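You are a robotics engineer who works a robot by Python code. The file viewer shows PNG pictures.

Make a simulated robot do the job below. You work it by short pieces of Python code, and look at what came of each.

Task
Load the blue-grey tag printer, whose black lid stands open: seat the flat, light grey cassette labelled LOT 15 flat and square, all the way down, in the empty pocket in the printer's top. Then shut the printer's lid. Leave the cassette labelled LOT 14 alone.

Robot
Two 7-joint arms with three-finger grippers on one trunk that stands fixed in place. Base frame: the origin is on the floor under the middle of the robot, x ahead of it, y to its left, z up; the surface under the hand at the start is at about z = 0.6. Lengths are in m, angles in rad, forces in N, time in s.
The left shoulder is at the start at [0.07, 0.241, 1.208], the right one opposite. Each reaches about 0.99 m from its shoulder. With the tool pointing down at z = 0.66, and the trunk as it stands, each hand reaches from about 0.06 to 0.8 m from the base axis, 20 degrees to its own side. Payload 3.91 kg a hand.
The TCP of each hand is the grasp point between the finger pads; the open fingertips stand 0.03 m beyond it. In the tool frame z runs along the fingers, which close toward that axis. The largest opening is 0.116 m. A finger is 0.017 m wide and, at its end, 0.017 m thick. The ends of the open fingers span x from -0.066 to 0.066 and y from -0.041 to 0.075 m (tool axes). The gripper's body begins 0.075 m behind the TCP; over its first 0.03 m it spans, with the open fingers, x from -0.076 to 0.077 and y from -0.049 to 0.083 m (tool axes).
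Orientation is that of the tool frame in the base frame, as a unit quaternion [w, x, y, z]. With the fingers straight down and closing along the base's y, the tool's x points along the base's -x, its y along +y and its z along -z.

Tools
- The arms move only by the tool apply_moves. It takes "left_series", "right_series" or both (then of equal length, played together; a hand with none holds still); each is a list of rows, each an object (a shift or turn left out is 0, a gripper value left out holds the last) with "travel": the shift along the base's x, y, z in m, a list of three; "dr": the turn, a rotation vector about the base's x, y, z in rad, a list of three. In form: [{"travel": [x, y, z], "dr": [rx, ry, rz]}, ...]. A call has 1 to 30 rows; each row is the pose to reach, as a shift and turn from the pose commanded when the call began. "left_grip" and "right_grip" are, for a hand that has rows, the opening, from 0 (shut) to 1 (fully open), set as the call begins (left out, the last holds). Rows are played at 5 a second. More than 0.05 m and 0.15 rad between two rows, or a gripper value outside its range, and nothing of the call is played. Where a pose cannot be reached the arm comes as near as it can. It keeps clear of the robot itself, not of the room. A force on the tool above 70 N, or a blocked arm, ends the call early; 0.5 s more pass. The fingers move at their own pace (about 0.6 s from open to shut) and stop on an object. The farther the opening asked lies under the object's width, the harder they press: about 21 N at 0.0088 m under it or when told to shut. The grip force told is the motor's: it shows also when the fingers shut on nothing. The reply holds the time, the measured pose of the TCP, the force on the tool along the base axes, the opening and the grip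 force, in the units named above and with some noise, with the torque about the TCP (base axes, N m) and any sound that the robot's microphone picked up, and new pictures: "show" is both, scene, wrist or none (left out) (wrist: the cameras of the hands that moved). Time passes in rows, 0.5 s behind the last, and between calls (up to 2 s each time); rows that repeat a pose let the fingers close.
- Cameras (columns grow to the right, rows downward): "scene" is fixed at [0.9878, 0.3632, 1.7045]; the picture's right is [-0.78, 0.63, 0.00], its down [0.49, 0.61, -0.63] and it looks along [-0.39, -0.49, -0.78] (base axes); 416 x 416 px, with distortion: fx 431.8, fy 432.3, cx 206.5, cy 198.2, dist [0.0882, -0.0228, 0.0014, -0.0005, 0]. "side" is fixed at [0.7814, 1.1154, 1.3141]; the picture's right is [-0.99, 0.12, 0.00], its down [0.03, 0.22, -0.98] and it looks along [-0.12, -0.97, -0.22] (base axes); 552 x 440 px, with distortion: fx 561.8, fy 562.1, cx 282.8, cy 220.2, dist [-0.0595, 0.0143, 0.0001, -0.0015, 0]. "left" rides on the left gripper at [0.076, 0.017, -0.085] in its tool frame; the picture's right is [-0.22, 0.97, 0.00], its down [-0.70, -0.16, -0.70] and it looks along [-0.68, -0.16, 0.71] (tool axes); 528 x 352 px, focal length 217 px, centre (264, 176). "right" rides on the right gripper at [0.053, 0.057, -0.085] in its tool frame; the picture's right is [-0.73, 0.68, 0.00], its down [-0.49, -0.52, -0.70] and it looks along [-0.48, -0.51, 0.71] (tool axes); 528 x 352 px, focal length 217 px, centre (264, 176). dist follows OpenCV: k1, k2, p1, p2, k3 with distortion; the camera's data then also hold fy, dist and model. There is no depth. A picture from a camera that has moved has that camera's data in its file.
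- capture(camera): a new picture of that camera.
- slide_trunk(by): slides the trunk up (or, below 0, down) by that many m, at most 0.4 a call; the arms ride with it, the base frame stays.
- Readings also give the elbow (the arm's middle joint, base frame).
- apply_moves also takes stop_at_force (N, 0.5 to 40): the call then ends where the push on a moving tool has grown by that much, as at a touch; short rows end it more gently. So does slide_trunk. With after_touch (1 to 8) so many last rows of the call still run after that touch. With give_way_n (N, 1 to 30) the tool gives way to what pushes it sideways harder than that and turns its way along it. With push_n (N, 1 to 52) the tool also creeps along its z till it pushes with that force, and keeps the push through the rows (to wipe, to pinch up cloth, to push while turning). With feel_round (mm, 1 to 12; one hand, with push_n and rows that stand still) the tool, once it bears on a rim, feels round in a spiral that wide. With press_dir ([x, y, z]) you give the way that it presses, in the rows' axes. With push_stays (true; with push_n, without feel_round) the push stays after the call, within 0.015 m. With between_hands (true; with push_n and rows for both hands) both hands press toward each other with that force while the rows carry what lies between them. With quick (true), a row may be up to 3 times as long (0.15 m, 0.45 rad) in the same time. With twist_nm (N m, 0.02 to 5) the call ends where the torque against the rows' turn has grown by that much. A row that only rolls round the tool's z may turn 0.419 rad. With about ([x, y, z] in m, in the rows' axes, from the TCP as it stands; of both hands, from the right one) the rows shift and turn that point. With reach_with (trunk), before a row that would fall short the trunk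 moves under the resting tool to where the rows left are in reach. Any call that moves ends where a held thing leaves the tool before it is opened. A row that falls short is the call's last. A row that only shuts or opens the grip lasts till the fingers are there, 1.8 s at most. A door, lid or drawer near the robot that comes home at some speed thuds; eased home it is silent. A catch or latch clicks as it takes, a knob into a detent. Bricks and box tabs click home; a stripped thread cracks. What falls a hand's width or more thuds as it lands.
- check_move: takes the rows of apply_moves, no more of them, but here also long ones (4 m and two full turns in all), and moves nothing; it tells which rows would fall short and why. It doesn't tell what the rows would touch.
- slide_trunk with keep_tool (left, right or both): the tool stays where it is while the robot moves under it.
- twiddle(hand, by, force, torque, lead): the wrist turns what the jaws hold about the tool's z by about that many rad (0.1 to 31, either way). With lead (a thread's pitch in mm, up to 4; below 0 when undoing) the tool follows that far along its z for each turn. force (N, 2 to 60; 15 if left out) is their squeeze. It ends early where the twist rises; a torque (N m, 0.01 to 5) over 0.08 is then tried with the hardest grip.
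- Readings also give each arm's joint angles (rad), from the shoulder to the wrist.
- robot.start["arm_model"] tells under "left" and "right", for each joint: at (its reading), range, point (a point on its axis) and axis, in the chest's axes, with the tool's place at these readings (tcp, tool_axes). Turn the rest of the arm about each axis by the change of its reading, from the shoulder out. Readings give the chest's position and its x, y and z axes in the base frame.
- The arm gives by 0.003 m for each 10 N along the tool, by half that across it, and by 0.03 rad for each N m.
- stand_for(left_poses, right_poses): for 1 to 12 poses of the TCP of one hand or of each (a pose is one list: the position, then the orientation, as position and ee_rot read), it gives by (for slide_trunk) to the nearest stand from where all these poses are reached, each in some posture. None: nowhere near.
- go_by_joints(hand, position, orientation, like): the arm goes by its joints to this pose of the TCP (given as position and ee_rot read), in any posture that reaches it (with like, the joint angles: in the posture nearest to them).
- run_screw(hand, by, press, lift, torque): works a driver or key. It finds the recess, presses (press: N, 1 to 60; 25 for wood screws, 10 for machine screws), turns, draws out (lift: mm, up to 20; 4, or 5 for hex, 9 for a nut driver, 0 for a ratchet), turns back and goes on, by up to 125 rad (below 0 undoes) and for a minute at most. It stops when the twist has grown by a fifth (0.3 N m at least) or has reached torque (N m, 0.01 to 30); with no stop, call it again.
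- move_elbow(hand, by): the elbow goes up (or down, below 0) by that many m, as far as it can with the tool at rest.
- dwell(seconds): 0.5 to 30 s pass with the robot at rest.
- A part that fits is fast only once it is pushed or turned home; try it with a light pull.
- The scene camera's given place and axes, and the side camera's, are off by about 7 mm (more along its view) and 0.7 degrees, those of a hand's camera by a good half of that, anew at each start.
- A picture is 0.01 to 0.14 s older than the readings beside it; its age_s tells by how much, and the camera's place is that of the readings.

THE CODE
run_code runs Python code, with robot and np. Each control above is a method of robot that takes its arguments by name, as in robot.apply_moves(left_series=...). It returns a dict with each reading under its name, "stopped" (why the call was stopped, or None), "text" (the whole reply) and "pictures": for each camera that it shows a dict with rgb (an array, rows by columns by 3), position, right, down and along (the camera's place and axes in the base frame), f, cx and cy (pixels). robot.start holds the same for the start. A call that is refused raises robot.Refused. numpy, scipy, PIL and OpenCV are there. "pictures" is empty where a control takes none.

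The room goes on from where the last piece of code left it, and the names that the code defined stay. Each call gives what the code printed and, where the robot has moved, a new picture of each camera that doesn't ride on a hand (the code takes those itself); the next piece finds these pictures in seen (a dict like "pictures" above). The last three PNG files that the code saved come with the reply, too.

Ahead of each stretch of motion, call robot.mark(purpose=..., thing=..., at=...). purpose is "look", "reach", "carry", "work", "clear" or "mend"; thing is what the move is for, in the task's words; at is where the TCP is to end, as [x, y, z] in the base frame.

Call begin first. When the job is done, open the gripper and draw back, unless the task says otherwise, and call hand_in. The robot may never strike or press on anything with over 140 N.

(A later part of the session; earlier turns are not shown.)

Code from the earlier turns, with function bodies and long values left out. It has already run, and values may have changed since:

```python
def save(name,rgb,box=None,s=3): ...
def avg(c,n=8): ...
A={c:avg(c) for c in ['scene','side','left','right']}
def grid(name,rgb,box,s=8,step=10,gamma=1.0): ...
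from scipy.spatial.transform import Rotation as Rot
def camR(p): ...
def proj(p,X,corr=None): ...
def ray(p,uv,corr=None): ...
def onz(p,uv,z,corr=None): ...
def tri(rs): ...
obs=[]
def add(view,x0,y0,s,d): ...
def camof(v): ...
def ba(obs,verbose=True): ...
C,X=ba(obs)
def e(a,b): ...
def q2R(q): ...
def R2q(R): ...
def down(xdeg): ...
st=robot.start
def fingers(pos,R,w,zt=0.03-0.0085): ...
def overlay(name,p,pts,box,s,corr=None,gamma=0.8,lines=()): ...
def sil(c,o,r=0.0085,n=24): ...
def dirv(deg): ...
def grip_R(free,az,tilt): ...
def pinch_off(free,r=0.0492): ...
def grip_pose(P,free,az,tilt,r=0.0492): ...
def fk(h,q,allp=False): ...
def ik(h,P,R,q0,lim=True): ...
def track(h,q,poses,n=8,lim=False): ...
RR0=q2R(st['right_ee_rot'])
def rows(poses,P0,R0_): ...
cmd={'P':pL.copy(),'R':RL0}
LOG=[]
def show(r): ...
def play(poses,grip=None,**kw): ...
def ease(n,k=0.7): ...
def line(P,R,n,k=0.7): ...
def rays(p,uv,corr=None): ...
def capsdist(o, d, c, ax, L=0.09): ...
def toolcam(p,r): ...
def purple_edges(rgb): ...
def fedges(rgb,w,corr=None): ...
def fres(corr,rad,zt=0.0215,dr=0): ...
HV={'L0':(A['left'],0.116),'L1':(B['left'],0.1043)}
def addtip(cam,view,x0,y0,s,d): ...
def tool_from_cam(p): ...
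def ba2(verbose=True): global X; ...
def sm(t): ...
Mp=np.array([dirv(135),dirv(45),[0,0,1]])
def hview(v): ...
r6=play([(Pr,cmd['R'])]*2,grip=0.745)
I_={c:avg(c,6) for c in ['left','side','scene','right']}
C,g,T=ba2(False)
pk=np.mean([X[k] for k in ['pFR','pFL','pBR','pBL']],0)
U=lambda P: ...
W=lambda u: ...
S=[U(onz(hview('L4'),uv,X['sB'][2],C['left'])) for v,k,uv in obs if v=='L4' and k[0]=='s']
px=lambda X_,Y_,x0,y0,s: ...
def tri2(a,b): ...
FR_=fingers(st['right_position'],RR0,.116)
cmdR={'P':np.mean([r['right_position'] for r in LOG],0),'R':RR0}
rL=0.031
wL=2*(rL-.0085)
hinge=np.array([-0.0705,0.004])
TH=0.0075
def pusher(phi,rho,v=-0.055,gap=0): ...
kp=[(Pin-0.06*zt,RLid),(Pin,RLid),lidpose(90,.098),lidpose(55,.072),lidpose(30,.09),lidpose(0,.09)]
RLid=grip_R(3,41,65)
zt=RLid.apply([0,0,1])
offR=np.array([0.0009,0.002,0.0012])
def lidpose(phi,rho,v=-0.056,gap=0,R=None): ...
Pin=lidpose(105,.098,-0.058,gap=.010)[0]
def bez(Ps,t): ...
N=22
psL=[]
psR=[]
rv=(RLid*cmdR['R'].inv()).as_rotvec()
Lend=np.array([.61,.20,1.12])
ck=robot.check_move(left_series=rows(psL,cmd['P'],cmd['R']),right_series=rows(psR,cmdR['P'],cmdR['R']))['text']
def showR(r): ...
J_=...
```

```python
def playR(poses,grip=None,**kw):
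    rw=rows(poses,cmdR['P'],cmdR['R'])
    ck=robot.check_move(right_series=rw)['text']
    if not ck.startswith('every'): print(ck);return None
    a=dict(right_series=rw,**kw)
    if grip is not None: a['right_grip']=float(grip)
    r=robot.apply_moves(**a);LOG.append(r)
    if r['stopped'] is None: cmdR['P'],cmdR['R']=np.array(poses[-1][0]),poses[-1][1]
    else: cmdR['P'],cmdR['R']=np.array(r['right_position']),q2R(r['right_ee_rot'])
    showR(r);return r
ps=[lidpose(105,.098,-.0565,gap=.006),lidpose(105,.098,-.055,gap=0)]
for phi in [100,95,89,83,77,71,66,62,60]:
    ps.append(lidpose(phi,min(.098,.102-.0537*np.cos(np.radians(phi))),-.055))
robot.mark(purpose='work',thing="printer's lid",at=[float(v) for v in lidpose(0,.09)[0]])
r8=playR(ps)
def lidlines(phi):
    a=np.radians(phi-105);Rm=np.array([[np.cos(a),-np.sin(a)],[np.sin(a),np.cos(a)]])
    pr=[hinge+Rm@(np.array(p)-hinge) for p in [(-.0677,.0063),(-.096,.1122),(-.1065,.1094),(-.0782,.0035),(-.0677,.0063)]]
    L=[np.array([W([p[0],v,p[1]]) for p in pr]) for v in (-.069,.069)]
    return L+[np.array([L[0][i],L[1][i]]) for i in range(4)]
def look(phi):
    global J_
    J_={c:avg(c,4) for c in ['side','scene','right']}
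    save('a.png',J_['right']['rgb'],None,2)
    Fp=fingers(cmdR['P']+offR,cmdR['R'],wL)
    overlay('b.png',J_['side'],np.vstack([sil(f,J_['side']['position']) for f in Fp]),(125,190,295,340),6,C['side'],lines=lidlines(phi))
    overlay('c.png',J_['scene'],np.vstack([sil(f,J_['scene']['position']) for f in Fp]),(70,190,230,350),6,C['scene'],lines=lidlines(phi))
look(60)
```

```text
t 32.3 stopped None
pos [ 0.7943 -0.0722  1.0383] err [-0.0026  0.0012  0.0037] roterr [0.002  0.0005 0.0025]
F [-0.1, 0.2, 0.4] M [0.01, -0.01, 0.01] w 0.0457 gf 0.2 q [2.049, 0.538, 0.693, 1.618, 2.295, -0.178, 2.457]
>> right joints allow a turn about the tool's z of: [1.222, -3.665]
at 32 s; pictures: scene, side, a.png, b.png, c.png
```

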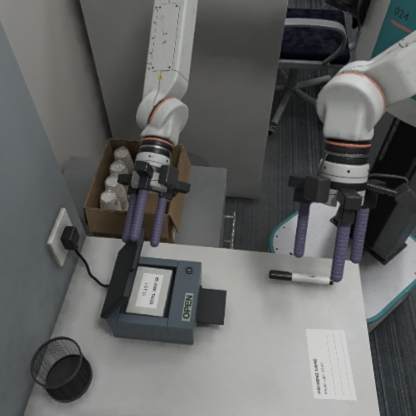

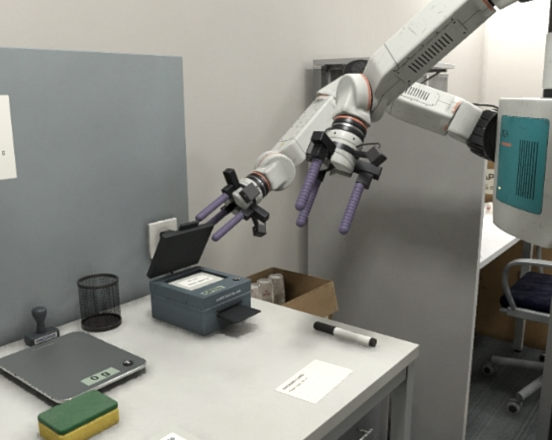

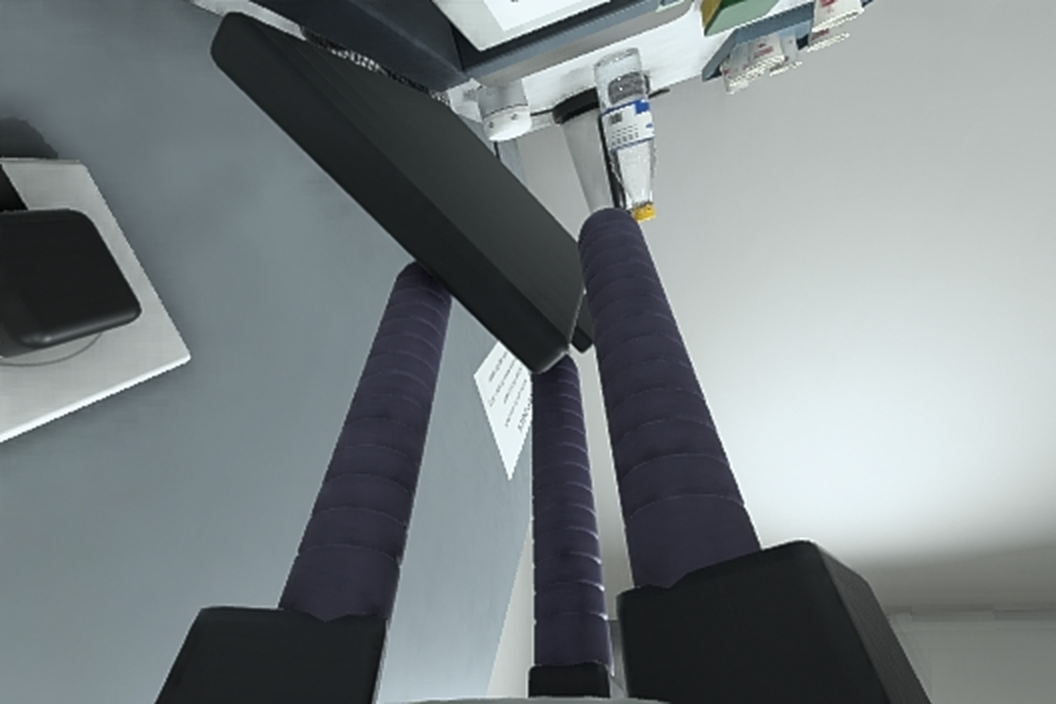

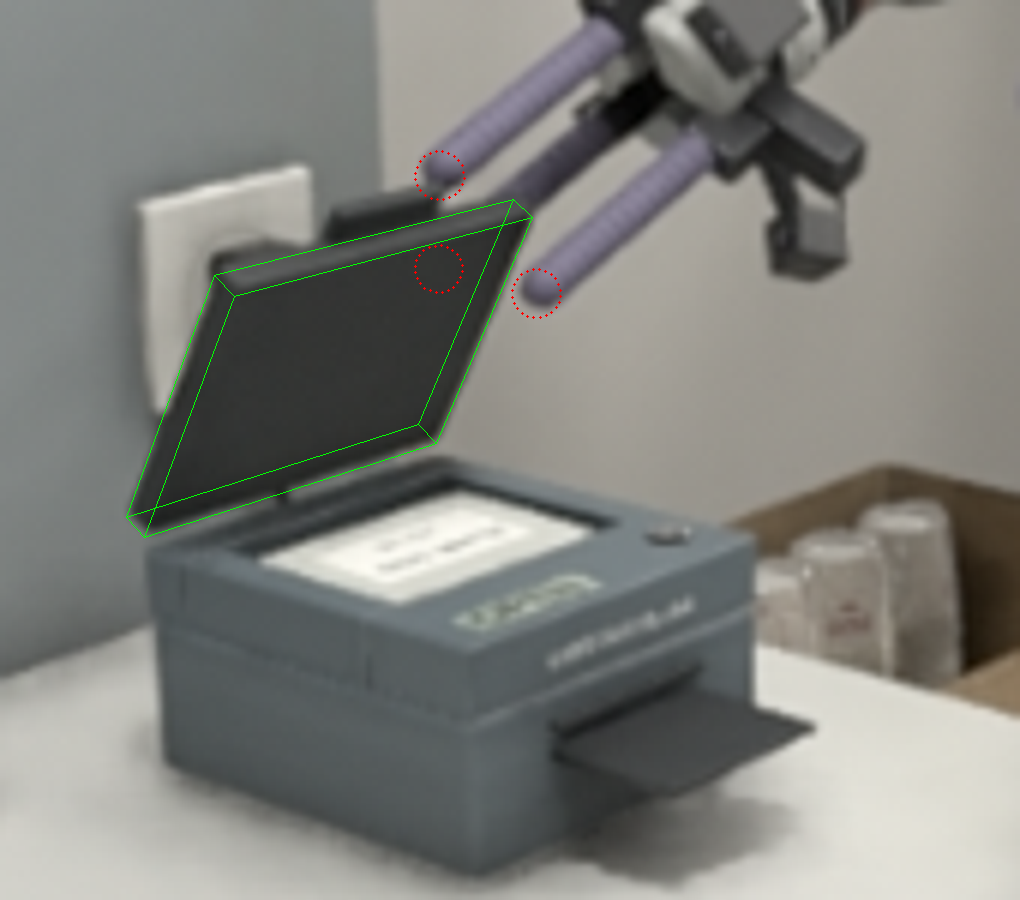

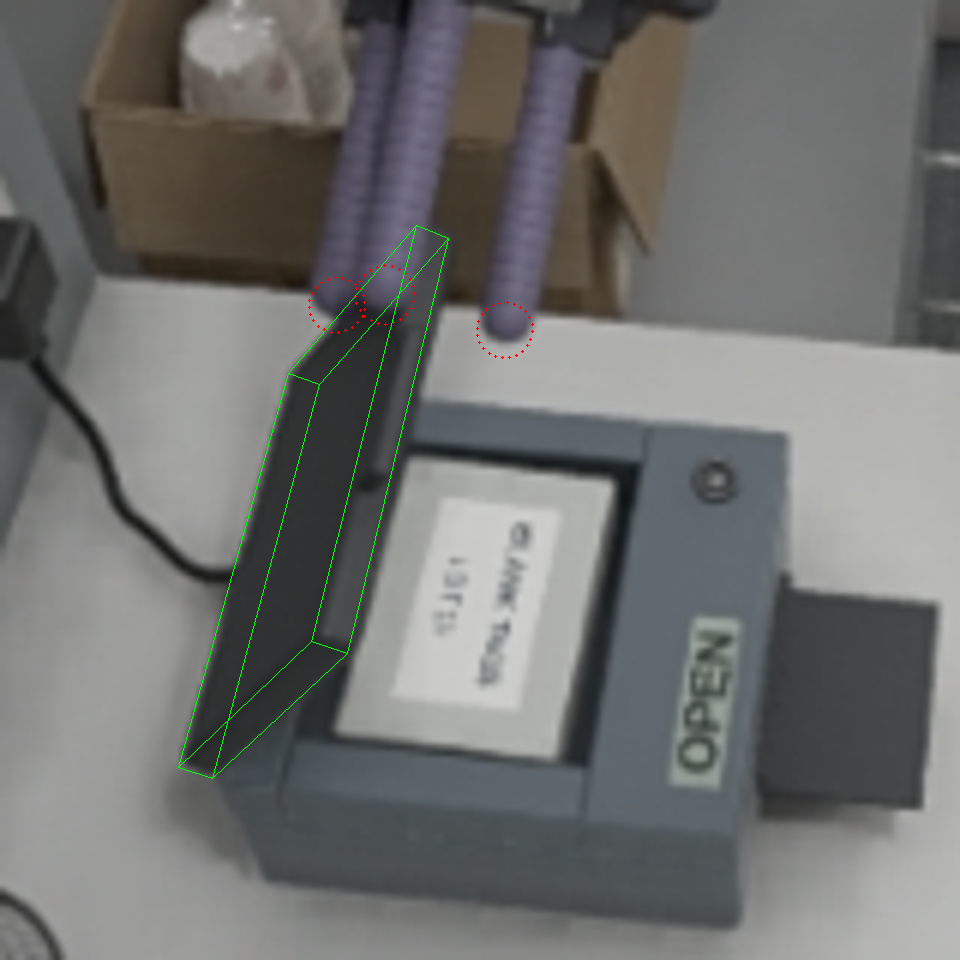

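```python
def rolled(deg):
    R=Rot.from_rotvec(zt*np.radians(deg))*RLid
    return R
sg=1 if U(fingers([0,0,0],rolled(10),wL))[0][2]>U(fingers([0,0,0],RLid,wL))[0][2] else -1
ps=[]
for phi,rho,v,ro in [(57,.078,-.054,0),(52,.083,-.053,1),(46,.088,-.052,2),(39,.09,-.051,4),(32,.09,-.05,6),(25,.09,-.05,8),(19,.09,-.05,10),(13,.09,-.05,11),(9,.09,-.05,12),(6,.09,-.05,12)]:
    ps.append(lidpose(phi,rho,v,R=rolled(sg*ro)))
print(U(fingers(*ps[-1],wL)))
r9=playR(ps)
if r9 is not None and r9['stopped'] is None and np.linalg.norm(r9['right_contact_force'])<6:
    ps=[lidpose(phi,.09,-.05,R=rolled(sg*12)) for phi in [4.5,3,1.5,0.5,-.5,-1.5,-2.5,-3.5]]
    r10=playR(ps,stop_at_force=7)
look(0)
```

```text
[[ 0.0686 -0.0437  0.0382]
 [ 0.0166 -0.0521  0.0281]
 [ 0.0316 -0.0294  0.0744]]
t 34.9 stopped None
pos [ 0.7572 -0.0223  0.9933] err [-0.002   0.0037  0.0018] roterr [ 0.002   0.0028 -0.0017]
F [0.5, -0.1, -0.3] M [-0.01, 0.01, -0.02] w 0.0457 gf 0.0 q [2.053, 0.403, 0.604, 1.71, 2.649, -0.401, 2.525]
>> right joints allow a turn about the tool's z of: [0.873, -2.443]
t 36.8 stopped stopped in row 7 (right hand): the force on the tool changed by as much as was asked; the commanded pose now lies on the row's line, as far along as the tool got
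pos [ 0.756  -0.0222  0.9864] err [0. 0. 0.] roterr [0. 0. 0.]
F [0.2, 0.9, 2.1] M [0.02, -0.02, 0.03] w 0.0452 gf 0.0 q [2.035, 0.401, 0.604, 1.712, 2.655, -0.428, 2.519]
>> right joints allow a turn about the tool's z of: [0.873, -2.443]
>> heard: thud
>> stopped in row 7 (right hand): the force on the tool changed by as much as was asked; the commanded pose now lies on the row's line, as far along as the tool got
at 37 s; pictures: scene, side, a.png, b.png, c.png
```

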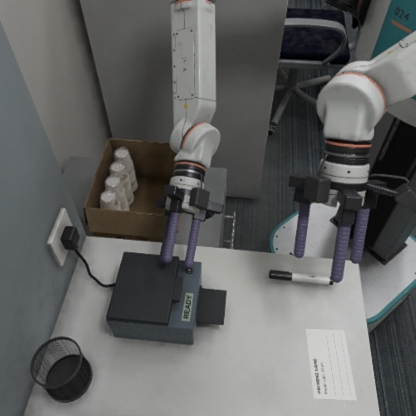

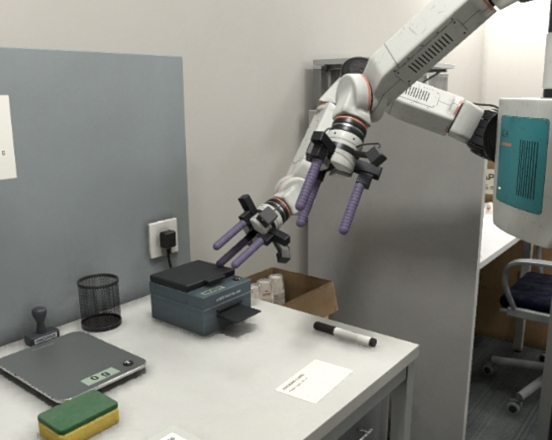

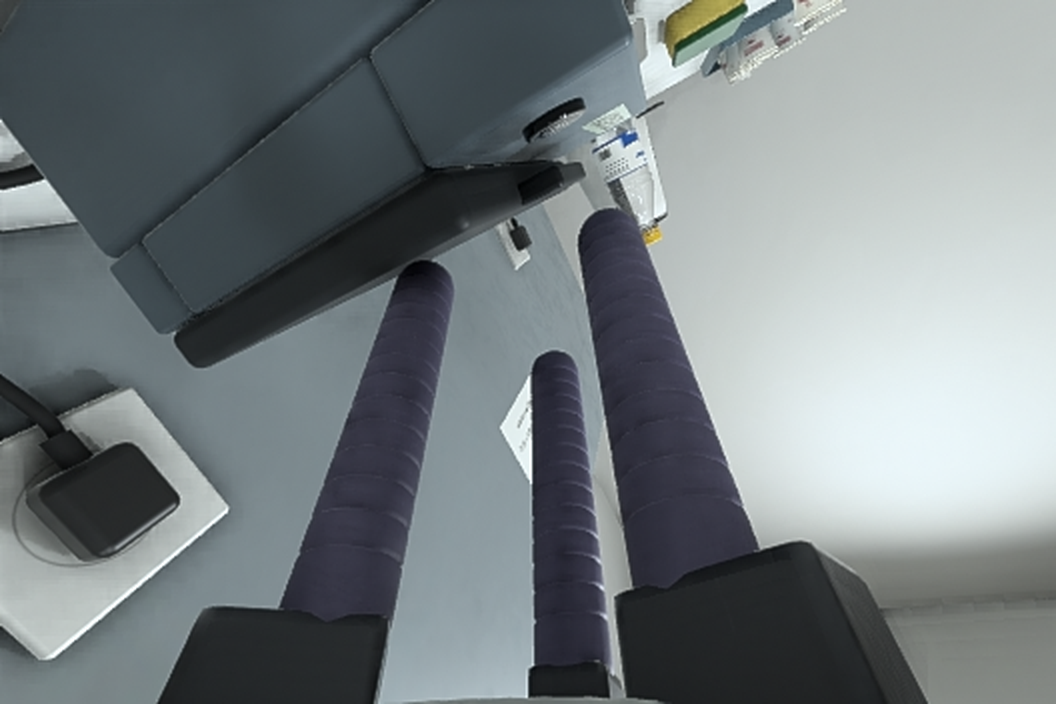

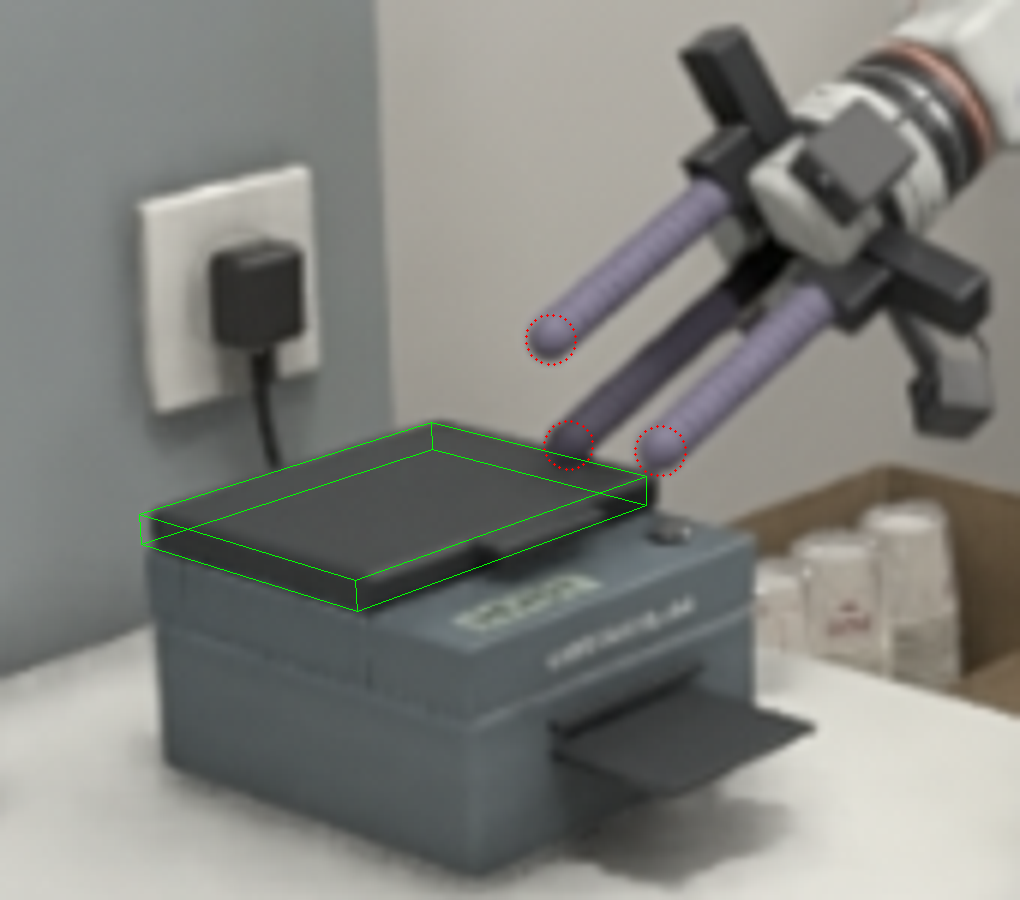

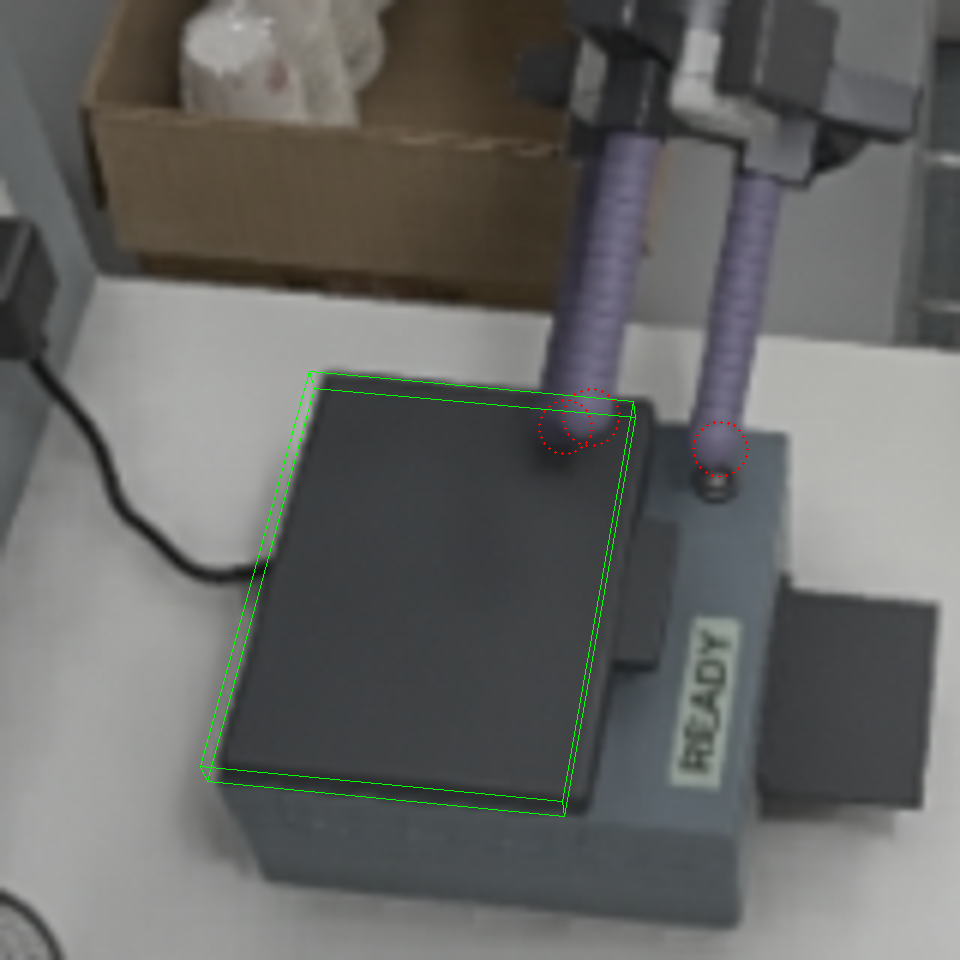

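```python
P0=cmdR['P'].copy();Pe=P0+Mp.T@np.array([0.0,-0.13,0.14])
robot.mark(purpose='clear',thing="printer's lid",at=[float(v) for v in Pe])
cv=[P0,P0+[0,0,.07],Pe]
playR([(bez(cv,t),cmdR['R']) for t in [.06,.17,.32]])
playR([(bez(cv,t),cmdR['R']) for t in [.48,.66,.82,.94,1]],grip=1.0)
K_={c:avg(c,4) for c in ['side','scene','left']}
save('a.png',K_['side']['rgb'],(125,220,295,350),6)
save('b.png',K_['scene']['rgb'],(70,220,250,360),6)
save('c.png',K_['left']['rgb'],None,2)
```

```text
t 37.9 stopped None
pos [ 0.7442 -0.0315  1.0301] err [-0.0024  0.0001 -0.0011] roterr [-0.0004  0.0048  0.0007]
F [-0.2, 0.7, 0.5] M [-0.03, 0.03, -0.02] w 0.0458 gf 0.1 q [2.152, 0.435, 0.585, 1.787, 2.686, -0.382, 2.503]
>> right joints allow a turn about the tool's z of: [0.698, -2.443]
t 39.4 stopped None
pos [ 0.6619 -0.1168  1.1254] err [-0.0022 -0.0027 -0.001 ] roterr [-0.0008  0.0069  0.0034]
F [1.0, 0.2, 0.1] M [0.01, 0.03, 0.0] w 0.116 gf 0.0 q [2.541, 0.707, 0.428, 2.1, 2.632, -0.222, 2.424]
>> right joints allow a turn about the tool's z of: [0.873, -3.665]
at 39 s; pictures: scene, side, a.png, b.png, c.png
```

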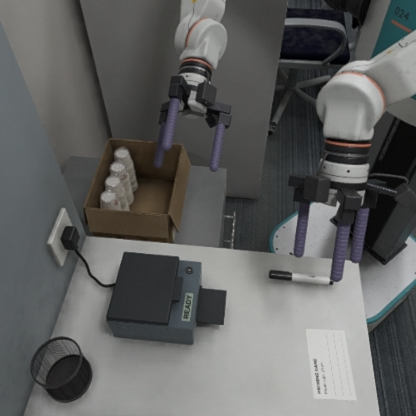

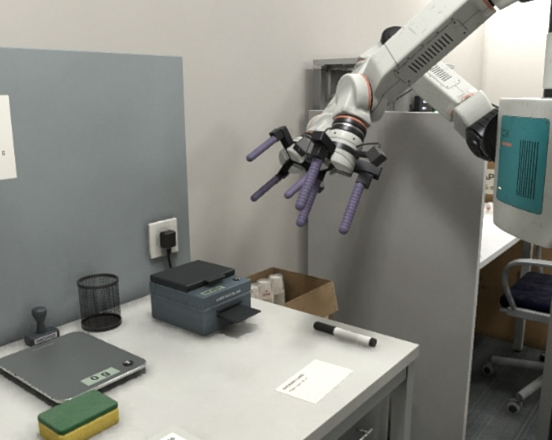

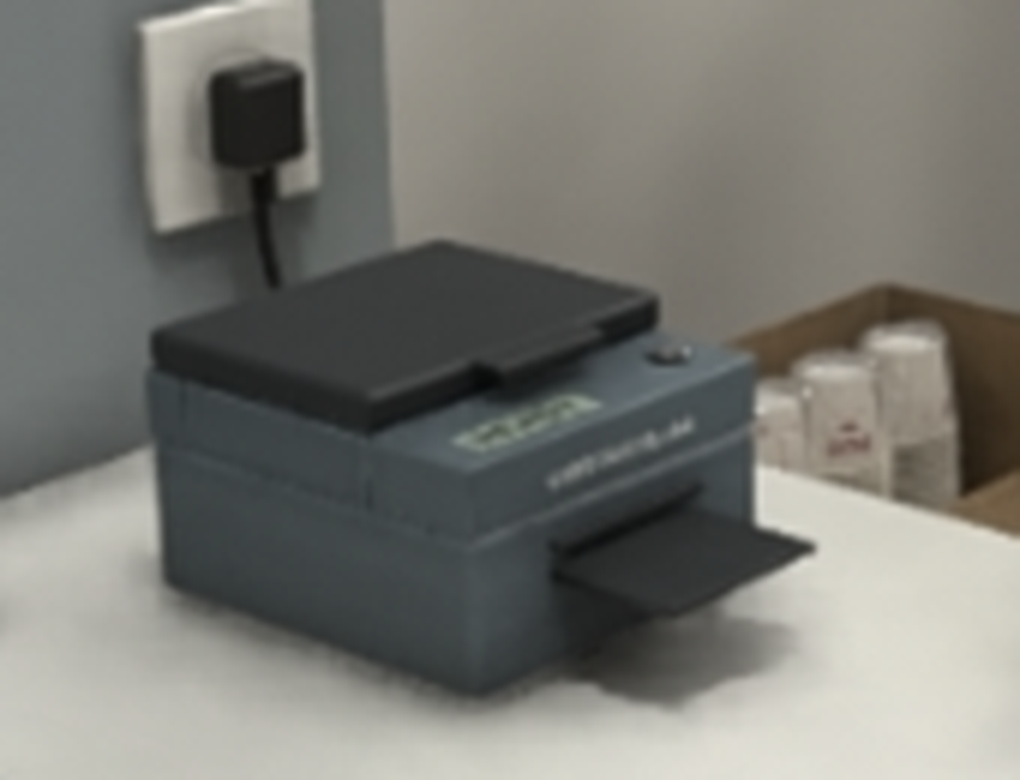

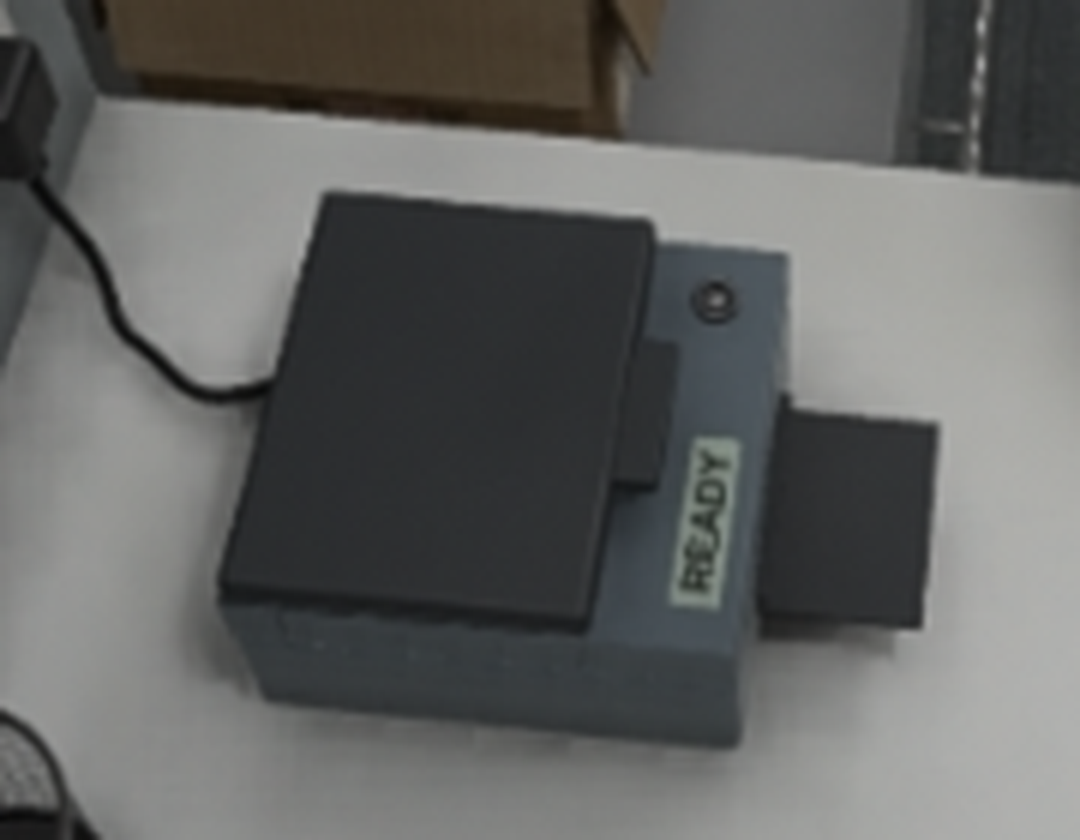

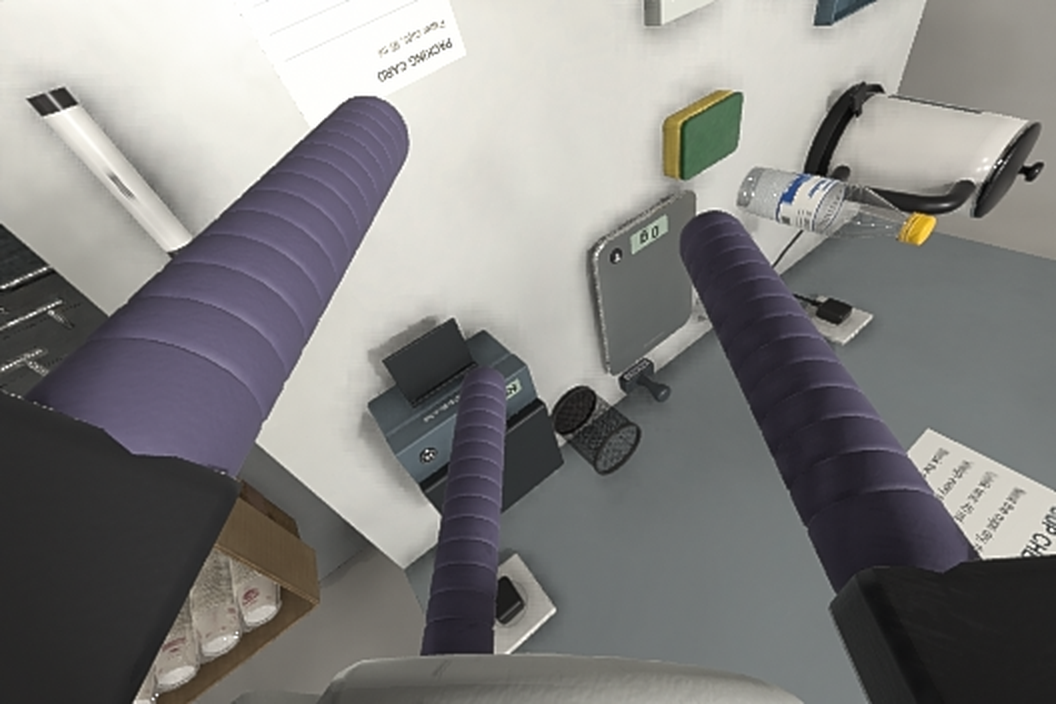

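Request:
hand_in()

```text
Handed in.
```

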